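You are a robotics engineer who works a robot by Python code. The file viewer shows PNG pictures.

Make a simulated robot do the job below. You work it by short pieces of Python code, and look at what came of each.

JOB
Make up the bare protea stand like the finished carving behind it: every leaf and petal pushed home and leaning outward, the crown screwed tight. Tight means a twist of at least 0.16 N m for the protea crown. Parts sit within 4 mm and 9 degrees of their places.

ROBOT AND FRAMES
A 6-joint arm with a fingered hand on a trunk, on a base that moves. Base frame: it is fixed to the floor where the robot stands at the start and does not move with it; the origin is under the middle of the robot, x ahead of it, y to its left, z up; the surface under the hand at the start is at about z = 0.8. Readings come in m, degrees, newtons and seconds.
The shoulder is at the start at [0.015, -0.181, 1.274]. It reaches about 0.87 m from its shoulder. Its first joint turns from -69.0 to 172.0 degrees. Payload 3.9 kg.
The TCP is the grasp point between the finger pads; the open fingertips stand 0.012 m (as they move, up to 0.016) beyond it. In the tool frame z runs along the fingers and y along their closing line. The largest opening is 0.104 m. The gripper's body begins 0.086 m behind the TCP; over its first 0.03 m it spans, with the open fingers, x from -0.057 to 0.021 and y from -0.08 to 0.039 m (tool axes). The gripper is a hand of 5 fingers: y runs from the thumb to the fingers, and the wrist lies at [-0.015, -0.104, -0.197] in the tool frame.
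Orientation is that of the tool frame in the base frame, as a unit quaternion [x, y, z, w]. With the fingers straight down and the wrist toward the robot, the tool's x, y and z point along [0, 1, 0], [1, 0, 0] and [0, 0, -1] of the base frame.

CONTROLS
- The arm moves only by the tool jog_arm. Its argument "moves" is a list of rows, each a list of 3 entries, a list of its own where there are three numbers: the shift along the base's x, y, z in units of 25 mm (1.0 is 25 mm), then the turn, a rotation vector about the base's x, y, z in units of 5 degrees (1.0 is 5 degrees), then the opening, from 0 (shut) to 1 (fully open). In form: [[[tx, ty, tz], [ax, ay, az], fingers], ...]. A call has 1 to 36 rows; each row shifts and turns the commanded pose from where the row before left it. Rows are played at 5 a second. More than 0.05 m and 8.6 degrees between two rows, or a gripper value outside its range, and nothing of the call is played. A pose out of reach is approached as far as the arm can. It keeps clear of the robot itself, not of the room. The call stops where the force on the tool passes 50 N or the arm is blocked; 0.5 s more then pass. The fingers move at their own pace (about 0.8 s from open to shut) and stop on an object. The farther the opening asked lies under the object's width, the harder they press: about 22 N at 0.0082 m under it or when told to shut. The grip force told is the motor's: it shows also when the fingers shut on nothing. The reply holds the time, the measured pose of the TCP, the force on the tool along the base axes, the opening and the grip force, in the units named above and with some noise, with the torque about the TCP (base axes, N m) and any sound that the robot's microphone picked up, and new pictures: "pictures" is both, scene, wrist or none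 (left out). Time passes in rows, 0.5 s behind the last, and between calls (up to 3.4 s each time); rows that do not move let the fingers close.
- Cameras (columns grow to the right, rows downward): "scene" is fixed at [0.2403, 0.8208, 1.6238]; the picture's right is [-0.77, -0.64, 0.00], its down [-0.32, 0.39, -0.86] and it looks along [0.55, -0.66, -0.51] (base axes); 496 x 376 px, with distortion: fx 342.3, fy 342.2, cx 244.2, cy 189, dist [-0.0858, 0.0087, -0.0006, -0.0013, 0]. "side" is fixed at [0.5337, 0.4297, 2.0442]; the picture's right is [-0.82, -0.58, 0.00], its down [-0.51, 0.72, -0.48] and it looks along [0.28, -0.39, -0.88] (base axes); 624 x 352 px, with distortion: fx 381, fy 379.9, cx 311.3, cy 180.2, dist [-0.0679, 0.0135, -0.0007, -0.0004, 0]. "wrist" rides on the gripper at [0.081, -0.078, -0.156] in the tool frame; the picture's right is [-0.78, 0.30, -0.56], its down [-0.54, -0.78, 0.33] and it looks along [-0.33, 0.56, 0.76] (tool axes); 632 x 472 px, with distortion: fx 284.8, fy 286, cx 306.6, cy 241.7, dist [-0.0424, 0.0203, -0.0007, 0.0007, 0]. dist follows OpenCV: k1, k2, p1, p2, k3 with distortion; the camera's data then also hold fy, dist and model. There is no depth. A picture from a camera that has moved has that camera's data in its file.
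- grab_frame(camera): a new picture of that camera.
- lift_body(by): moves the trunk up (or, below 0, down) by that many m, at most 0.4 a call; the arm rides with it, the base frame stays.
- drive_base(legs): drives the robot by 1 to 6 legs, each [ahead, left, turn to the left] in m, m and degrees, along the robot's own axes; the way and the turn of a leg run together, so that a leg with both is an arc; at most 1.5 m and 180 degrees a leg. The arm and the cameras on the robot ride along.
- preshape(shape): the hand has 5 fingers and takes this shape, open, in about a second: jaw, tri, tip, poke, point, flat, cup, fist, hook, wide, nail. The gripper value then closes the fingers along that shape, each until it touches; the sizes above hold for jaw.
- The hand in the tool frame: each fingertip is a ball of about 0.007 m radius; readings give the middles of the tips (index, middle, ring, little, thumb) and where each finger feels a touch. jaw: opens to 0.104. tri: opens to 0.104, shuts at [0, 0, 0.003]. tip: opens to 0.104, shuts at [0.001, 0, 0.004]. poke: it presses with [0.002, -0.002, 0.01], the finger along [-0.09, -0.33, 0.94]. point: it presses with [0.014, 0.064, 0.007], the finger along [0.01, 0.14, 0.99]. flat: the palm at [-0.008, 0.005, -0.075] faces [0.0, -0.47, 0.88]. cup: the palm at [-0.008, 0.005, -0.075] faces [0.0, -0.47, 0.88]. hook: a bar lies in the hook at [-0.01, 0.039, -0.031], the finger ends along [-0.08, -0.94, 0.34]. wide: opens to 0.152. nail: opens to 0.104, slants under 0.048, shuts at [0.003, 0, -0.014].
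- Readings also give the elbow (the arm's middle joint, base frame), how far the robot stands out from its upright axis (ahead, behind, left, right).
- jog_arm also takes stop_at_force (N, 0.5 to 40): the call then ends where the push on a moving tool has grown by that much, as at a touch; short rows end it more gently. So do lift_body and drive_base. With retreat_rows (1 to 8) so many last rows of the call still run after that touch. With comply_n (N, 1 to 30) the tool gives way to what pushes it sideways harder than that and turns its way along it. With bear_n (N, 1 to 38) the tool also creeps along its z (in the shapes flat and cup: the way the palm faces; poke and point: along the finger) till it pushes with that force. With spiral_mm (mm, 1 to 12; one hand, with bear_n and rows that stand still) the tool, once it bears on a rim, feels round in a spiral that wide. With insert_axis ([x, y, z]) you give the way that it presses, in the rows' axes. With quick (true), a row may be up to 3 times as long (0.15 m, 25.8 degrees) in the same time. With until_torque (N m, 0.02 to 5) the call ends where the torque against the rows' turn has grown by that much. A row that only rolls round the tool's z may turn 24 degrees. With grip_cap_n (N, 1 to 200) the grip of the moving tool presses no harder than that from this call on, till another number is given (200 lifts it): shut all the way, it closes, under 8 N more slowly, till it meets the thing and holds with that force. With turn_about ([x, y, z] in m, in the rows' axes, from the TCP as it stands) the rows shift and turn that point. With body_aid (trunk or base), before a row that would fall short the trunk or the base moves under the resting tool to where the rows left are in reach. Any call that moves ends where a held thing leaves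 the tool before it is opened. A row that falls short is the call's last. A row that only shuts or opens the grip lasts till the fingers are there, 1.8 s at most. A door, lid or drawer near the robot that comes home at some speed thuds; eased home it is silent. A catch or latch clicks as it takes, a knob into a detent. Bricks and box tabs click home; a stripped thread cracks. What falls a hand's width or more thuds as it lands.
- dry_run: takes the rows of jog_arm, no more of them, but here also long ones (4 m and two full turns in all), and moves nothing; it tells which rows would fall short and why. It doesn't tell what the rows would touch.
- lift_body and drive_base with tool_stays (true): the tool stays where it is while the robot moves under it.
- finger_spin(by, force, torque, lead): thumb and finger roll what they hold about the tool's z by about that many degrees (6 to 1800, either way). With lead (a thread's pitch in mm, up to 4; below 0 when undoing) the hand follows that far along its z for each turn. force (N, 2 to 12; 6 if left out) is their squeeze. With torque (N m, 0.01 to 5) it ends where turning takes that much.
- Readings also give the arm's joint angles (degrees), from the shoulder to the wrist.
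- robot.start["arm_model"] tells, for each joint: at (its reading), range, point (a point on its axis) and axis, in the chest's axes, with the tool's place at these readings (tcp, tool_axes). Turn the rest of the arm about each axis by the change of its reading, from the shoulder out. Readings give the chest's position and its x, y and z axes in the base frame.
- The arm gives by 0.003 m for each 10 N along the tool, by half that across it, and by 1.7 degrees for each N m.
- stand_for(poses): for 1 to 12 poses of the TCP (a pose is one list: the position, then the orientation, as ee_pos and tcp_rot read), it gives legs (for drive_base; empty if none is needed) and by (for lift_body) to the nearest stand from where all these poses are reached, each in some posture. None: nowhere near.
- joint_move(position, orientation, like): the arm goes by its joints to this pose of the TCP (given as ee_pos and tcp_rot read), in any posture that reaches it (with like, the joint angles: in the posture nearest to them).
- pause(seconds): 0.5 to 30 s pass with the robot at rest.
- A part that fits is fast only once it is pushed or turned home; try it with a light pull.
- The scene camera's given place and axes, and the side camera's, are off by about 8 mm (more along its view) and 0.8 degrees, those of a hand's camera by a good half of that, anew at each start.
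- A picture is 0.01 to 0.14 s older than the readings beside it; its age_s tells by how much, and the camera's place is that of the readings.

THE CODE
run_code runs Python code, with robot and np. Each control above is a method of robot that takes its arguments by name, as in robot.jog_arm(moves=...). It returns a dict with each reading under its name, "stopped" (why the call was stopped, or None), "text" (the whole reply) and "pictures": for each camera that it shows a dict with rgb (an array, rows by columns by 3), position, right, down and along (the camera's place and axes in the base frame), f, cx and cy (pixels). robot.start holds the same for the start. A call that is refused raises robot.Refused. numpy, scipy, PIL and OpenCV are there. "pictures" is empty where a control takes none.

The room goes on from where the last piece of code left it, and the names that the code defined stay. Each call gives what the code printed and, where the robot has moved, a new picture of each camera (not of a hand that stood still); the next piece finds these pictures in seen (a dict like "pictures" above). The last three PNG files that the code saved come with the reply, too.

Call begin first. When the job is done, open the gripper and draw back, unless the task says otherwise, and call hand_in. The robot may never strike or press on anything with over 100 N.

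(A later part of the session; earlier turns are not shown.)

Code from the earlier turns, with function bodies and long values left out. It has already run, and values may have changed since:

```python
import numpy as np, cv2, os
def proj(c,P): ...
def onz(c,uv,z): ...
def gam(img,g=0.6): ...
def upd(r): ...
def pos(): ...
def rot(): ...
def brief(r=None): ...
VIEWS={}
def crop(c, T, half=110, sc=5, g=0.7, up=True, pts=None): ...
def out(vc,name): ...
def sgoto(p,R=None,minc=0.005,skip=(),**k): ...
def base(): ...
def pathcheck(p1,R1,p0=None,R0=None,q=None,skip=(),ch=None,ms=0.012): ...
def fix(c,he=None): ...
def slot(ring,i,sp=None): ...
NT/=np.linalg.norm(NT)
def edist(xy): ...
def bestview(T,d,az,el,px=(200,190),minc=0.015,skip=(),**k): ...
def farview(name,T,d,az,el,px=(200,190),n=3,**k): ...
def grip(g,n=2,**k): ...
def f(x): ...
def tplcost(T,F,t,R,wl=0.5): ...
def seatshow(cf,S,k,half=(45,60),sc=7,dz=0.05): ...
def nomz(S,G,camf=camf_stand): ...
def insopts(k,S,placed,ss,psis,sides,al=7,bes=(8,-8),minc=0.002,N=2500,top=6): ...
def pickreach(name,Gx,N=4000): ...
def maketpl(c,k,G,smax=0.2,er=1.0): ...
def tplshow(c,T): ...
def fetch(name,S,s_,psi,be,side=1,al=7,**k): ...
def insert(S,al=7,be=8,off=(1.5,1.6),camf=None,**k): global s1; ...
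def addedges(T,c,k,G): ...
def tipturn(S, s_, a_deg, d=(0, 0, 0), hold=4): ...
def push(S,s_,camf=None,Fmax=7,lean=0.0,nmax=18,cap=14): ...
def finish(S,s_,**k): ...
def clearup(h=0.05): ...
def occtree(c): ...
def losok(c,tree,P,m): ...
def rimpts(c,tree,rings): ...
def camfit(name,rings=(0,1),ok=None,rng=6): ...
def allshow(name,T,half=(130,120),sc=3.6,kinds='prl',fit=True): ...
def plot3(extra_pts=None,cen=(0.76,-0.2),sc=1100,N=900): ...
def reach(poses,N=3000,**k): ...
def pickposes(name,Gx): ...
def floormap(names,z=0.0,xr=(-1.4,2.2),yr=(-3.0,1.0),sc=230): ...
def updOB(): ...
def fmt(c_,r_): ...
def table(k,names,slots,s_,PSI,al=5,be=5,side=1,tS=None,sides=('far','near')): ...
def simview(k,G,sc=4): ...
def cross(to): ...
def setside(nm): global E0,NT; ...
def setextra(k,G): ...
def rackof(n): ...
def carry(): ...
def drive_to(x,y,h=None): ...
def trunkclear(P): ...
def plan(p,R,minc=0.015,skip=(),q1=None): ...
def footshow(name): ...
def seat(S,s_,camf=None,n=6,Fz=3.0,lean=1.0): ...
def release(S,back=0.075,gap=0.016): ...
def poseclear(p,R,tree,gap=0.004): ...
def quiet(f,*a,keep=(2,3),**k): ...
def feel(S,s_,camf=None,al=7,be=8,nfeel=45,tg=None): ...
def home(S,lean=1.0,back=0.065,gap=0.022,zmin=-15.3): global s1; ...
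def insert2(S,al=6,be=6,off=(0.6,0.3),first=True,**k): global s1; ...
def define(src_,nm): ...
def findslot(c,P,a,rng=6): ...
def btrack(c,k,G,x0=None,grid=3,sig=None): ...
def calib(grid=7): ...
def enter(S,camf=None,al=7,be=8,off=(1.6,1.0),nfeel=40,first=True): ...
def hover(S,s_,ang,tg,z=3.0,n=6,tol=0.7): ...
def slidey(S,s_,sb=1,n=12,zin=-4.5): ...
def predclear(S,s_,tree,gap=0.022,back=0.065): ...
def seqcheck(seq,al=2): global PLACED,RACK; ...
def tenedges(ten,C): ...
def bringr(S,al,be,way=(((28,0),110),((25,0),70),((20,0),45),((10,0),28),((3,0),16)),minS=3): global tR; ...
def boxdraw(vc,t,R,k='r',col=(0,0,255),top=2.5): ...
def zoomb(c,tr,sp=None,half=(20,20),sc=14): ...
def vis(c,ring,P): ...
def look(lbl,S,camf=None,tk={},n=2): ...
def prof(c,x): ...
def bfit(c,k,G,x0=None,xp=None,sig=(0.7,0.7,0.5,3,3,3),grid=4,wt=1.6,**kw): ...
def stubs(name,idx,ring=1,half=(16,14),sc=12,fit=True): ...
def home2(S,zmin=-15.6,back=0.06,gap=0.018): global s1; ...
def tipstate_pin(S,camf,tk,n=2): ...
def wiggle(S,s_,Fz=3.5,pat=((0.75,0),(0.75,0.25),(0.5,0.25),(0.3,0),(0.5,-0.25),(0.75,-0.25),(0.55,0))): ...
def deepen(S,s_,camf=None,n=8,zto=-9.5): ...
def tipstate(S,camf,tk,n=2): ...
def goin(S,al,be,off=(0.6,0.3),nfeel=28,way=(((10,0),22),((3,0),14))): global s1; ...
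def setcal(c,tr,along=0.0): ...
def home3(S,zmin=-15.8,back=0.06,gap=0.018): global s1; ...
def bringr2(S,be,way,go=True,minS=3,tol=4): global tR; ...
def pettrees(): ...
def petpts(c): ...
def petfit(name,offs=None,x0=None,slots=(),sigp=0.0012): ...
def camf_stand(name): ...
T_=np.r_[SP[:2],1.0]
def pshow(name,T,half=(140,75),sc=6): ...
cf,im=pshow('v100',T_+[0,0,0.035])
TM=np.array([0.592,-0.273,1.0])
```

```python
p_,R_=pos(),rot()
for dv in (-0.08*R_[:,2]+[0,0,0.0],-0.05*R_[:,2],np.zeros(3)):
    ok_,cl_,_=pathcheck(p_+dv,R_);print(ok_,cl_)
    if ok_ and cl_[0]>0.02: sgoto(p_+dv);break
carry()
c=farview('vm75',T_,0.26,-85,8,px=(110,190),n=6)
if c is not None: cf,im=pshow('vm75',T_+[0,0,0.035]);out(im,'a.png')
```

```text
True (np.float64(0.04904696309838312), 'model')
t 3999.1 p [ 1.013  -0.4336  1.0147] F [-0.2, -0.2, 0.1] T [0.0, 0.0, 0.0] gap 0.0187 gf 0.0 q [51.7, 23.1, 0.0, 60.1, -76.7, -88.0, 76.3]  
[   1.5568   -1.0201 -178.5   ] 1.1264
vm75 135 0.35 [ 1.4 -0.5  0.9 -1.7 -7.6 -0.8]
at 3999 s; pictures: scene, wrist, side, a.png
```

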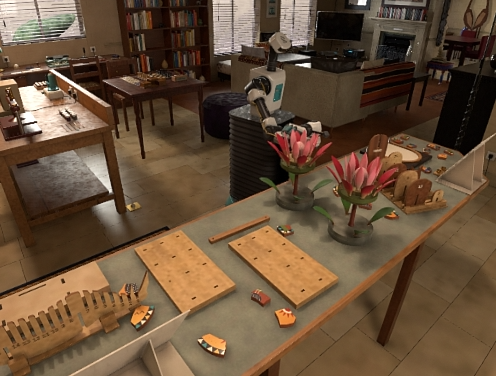

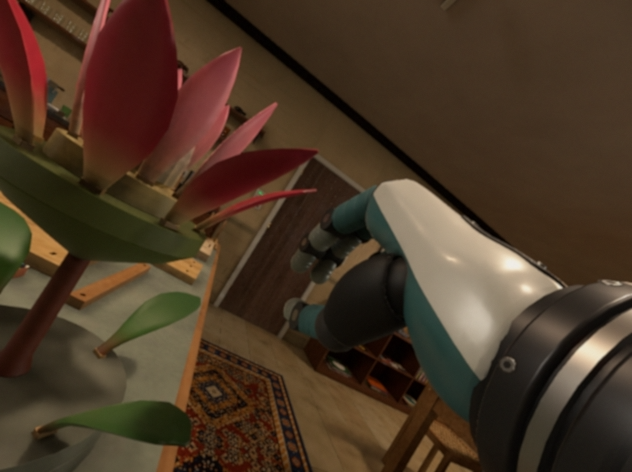

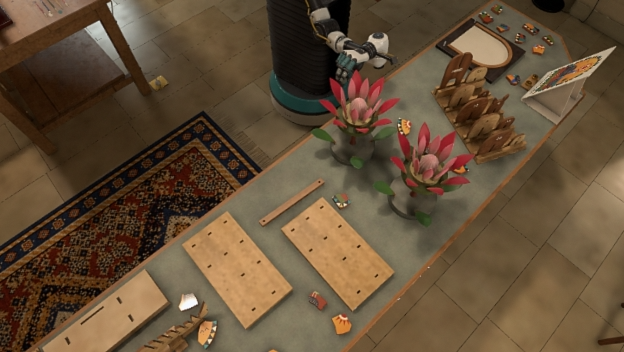

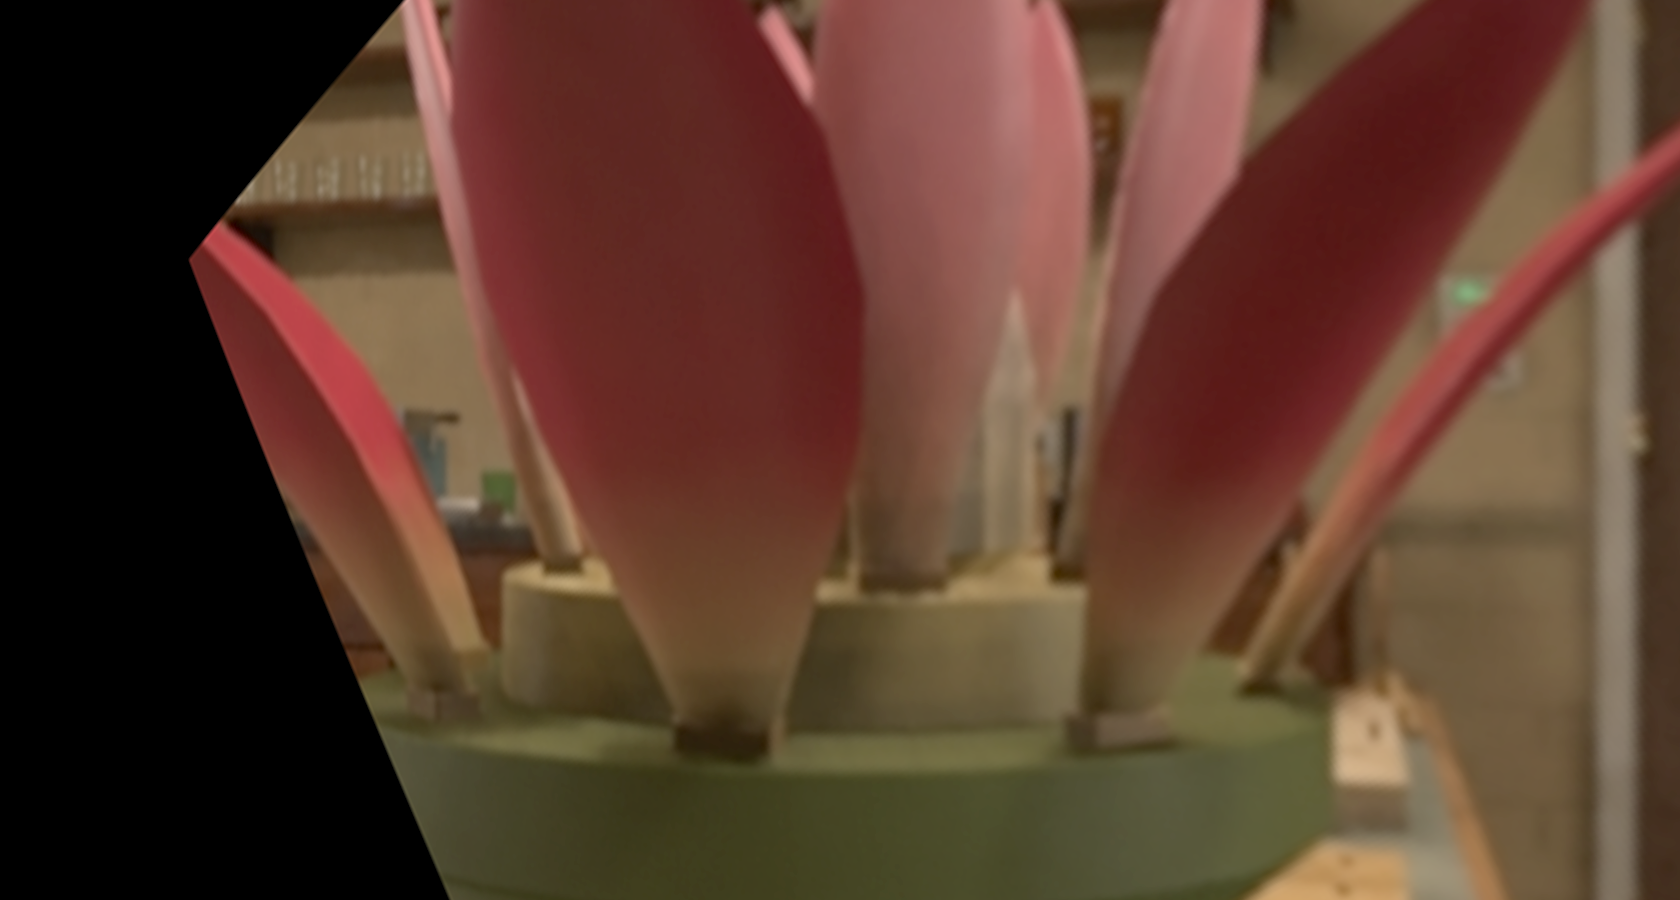

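```python
tiles=[]
def tile(cf,P,lbl):
    vc=crop(cf,P+[0,0,0.005],(14,14),11);im=gam(vc['rgb']) if False else np.clip(255*(vc['rgb']/255.)**0.7,0,255).astype(np.uint8).copy()
    C=cf['position'];el=np.degrees(np.arcsin((C-P)[2]/np.linalg.norm(C-P)));cv2.putText(im,f'{lbl} el{el:.0f}',(4,16),0,0.5,(255,255,0),1);return im
for nm in ('v15','v100','vm75','sv3'):
    cf=fix(VIEWS[nm])
    for i in range(4):
        P,a=slot(2,i);u=proj(cf,P)[0]
        if 15<u[0]<300 and 15<u[1]<457: tiles.append(tile(cf,P,f'{nm} l{i}'))
cf=fix(VIEWS['m60'])
for uv in ((157,49),(264,47),(239,106)):
    P=onz(cf,uv,slot(2,0)[0][2]+0.002);print(np.round(P,4),np.round(np.linalg.norm(P[:2]-TM[:2]),4));tiles.append(tile(cf,P-[0,0,0.002],'FINISHED'))
while len(tiles)%5: tiles.append(0*tiles[0])
out(np.vstack([np.hstack(tiles[i:i+5]) for i in range(0,len(tiles),5)]),'a.png')
```

```text
[ 0.5344 -0.314   0.8428] 0.0707
[ 0.6431 -0.2265  0.8428] 0.0691
[ 0.6323 -0.3268  0.8428] 0.0672
at 3999 s; pictures: a.png
```

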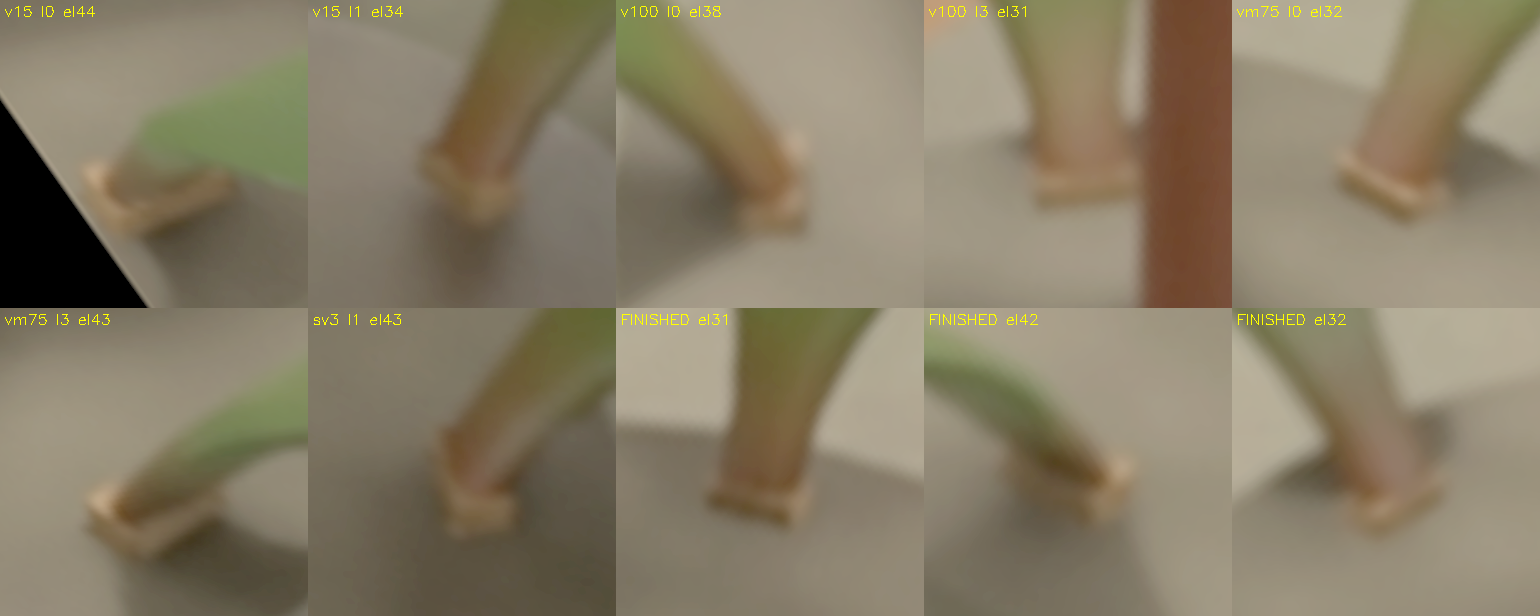

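```python
P2,a2=slot(2,2);print(a2)
p_,R_=pos(),rot();sgoto(p_-0.05*R_[:,2]+[0,0,0.02])
for az_,d_,el_,px_ in ((-70,0.28,30,(130,190)),(-55,0.30,30,(130,190)),(-80,0.32,33,(130,190)),(-45,0.30,25,(110,190))):
    bv=bestview(P2,d_,az_,el_,px_);print(az_,d_,None if bv is None else (round(bv[0]['S'],1),round(bv[0]['cl'][0],3),bv[0]['cl'][1]))
    if bv is not None and bv[0]['S']>5 and bv[0]['cl'][0]>0.05:
        c=farview('l2v',P2,d_,az_,el_,px=px_,n=6);out(np.hstack([tile(c,P2,'l2'),tile(c,slot(2,3)[0],'l3'),tiles[7],tiles[9]]),'a.png');break
```

```text
217.23859343611338
-70 0.28 (np.float64(22.0), np.float64(0.054), 'table')
t 4013.0 p [ 0.7648 -0.4862  0.9584] F [-0.5, 0.7, -0.3] T [0.01, -0.01, 0.01] gap 0.0187 gf 0.0 q [43.0, 31.2, 0.0, 82.0, -12.1, -74.9, -95.3]  
[   1.3574   -1.0891 -178.7   ] 1.1237
at 4013 s; pictures: scene, wrist, side, a.png
```

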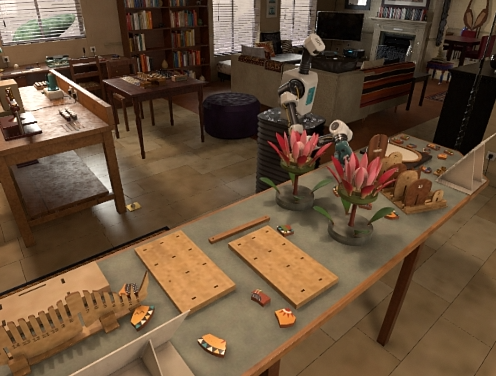

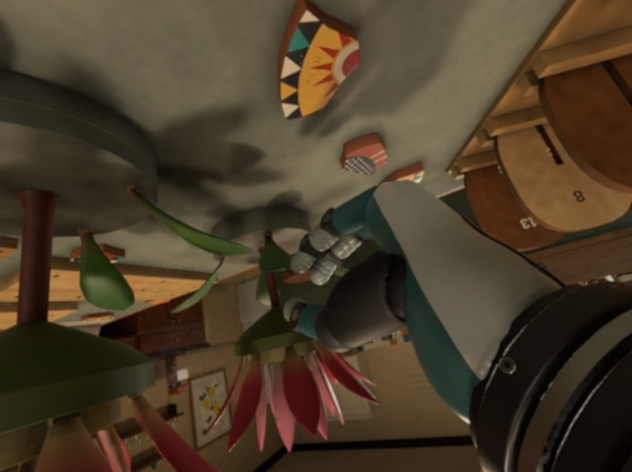

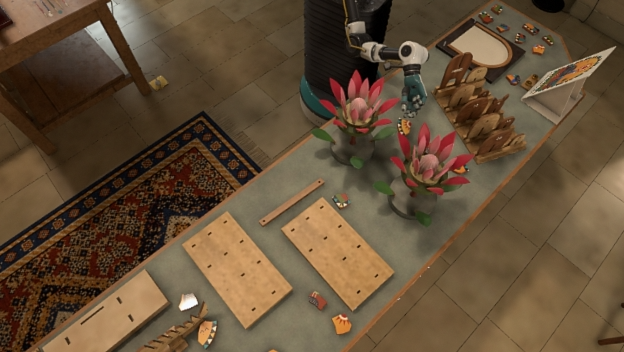

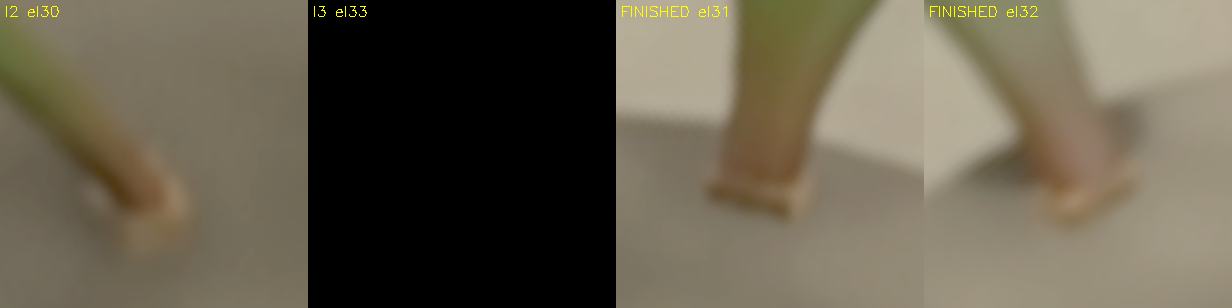

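```python
p_,R_=pos(),rot()
for dv in (-0.06*R_[:,2]+[0,0,0.04],-0.04*R_[:,2]+[0,0,0.02],np.array([0,0,0.03])):
    ok_,cl_,_=pathcheck(p_+dv,R_);print(ok_,cl_)
    if ok_ and cl_[0]>0.03: sgoto(p_+dv);break
carry();b=base();P_=np.r_[b[:2],0]+max(0.55-edist(b),0)*NT;drive_to(P_[0],P_[1],b[2]);grip(1.0,4);upd(robot.pause(seconds=2));brief();print(base())
o=[]
for nm in ('side','scene'):
    a=robot.start['pictures'][nm]['rgb'];b_=np.mean([robot.grab_frame(camera=nm)['pictures'][nm]['rgb'] for _ in range(3)],0).astype(np.uint8)
    ga,gb=[cv2.GaussianBlur(x.astype(np.float32),(0,0),0.8) for x in (a,b_)];d=np.clip(np.abs(ga-gb*ga.mean()/gb.mean()).max(2)*5,0,255).astype(np.uint8)
    o.append(cv2.resize(np.vstack([np.hstack([a,b_]),np.hstack([np.dstack([d]*3),0*a])]),None,fx=1.4,fy=1.4,interpolation=cv2.INTER_CUBIC))
out(o[0],'a.png');out(o[1],'b.png')
```

```text
True (np.float64(0.0246628293156681), 'table')
True (np.float64(0.02345689345672497), 'table')
True (np.float64(0.03753083500609966), 'table')
t 4032.4 p [ 0.957  -0.64    1.5044] F [-0.5, 0.3, -0.7] T [0.0, -0.02, 0.02] gap 0.0954 gf 0.0 q [51.1, 24.2, 0.0, 118.3, -16.5, -81.0, -99.9]  
[   1.4496   -1.1112 -179.2   ]
at 4033 s; pictures: scene, wrist, side, a.png, b.png
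```

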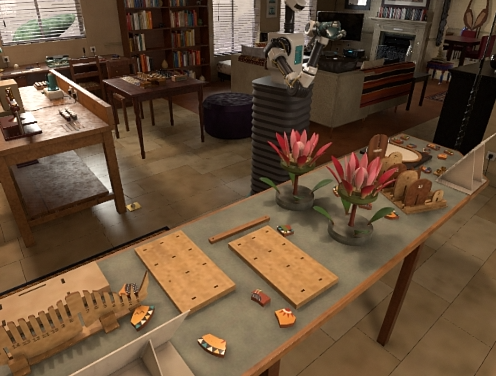

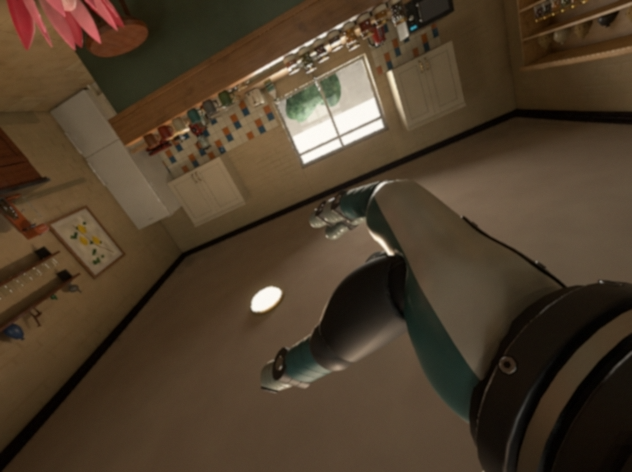

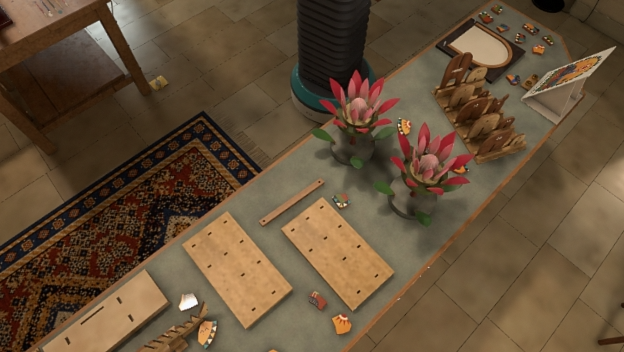

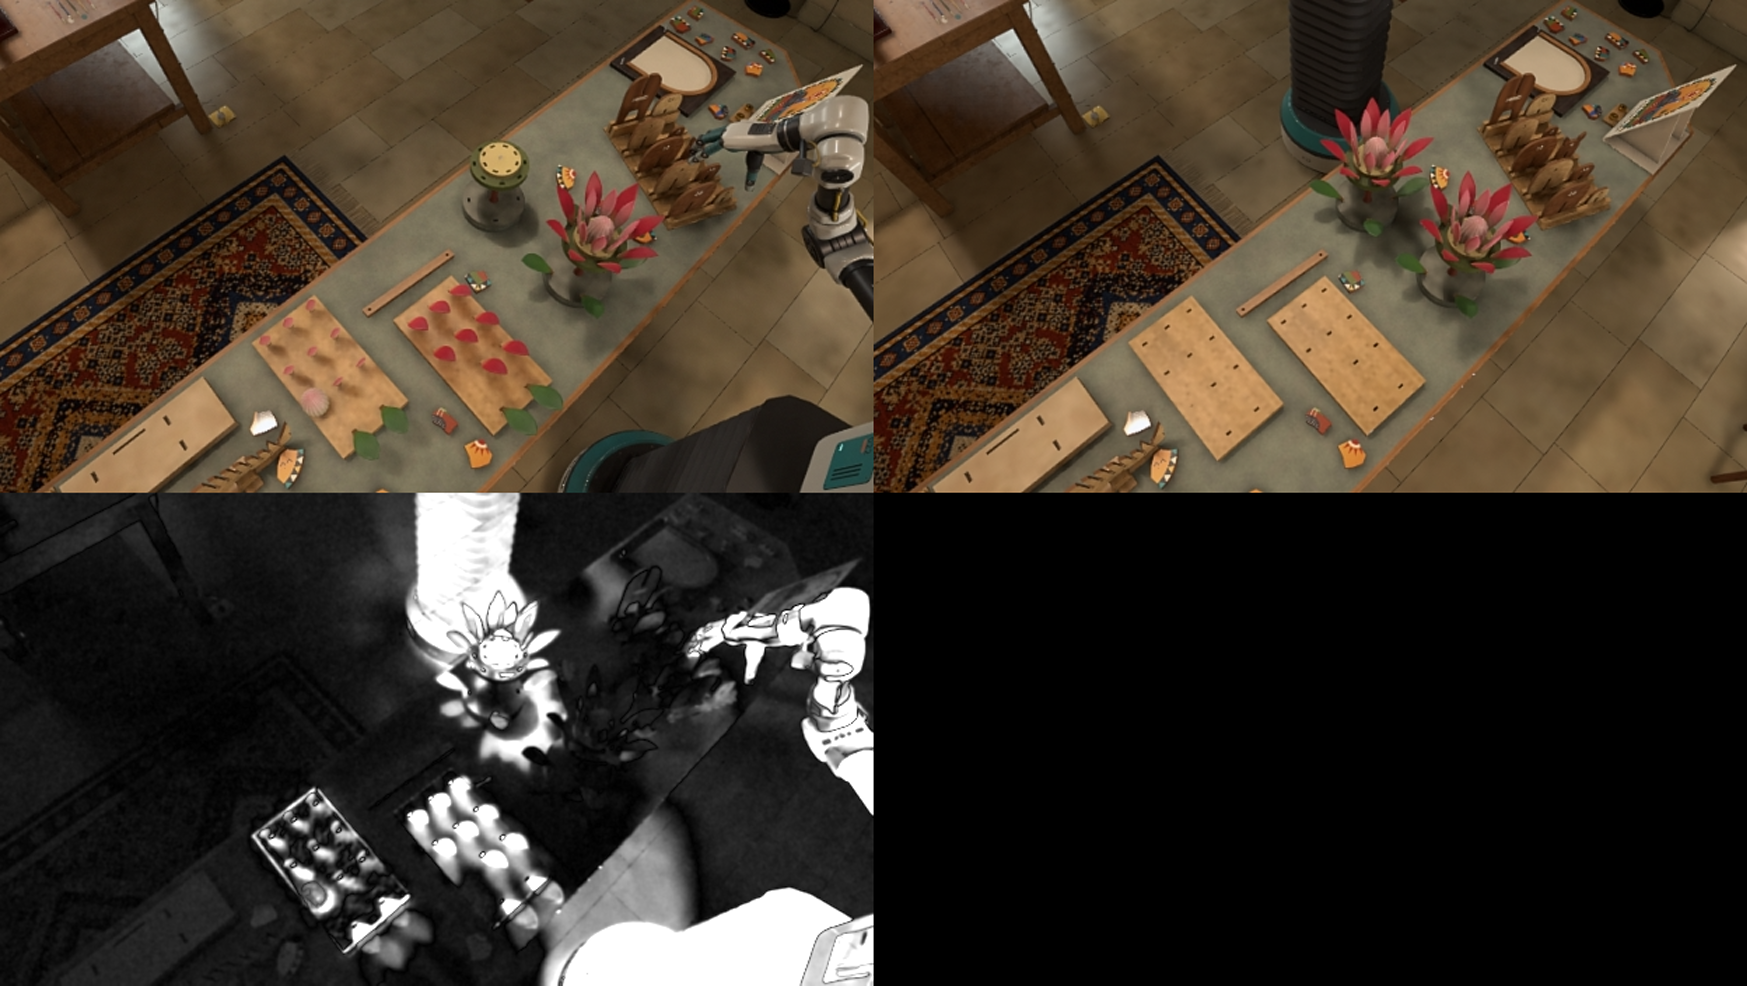

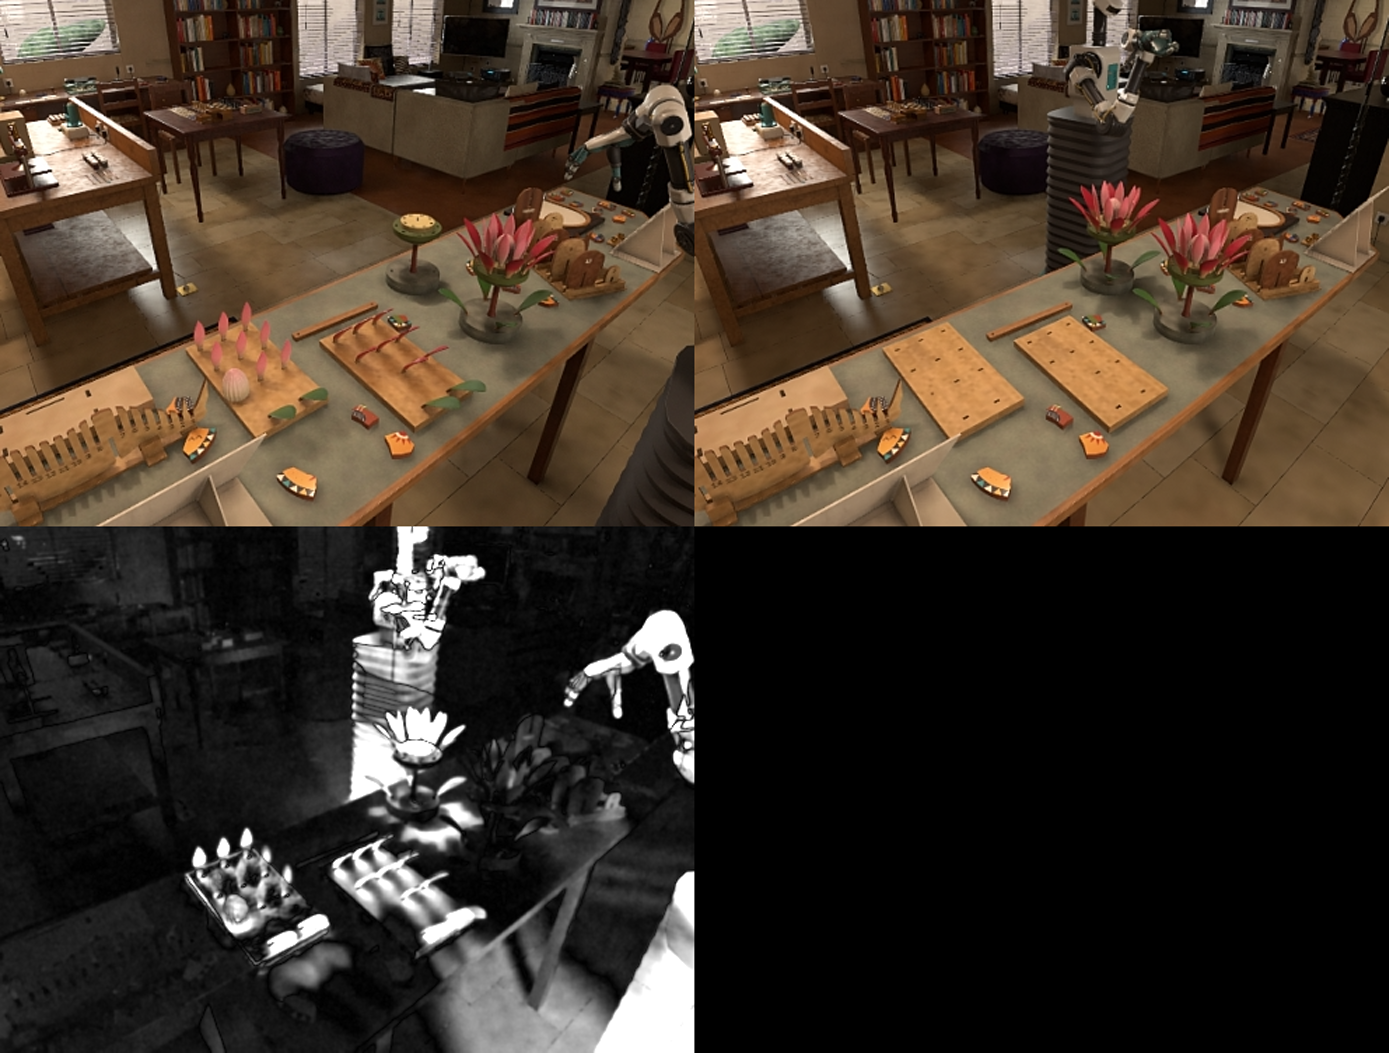

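Request:
hand_in()

```text
Handed in.
```

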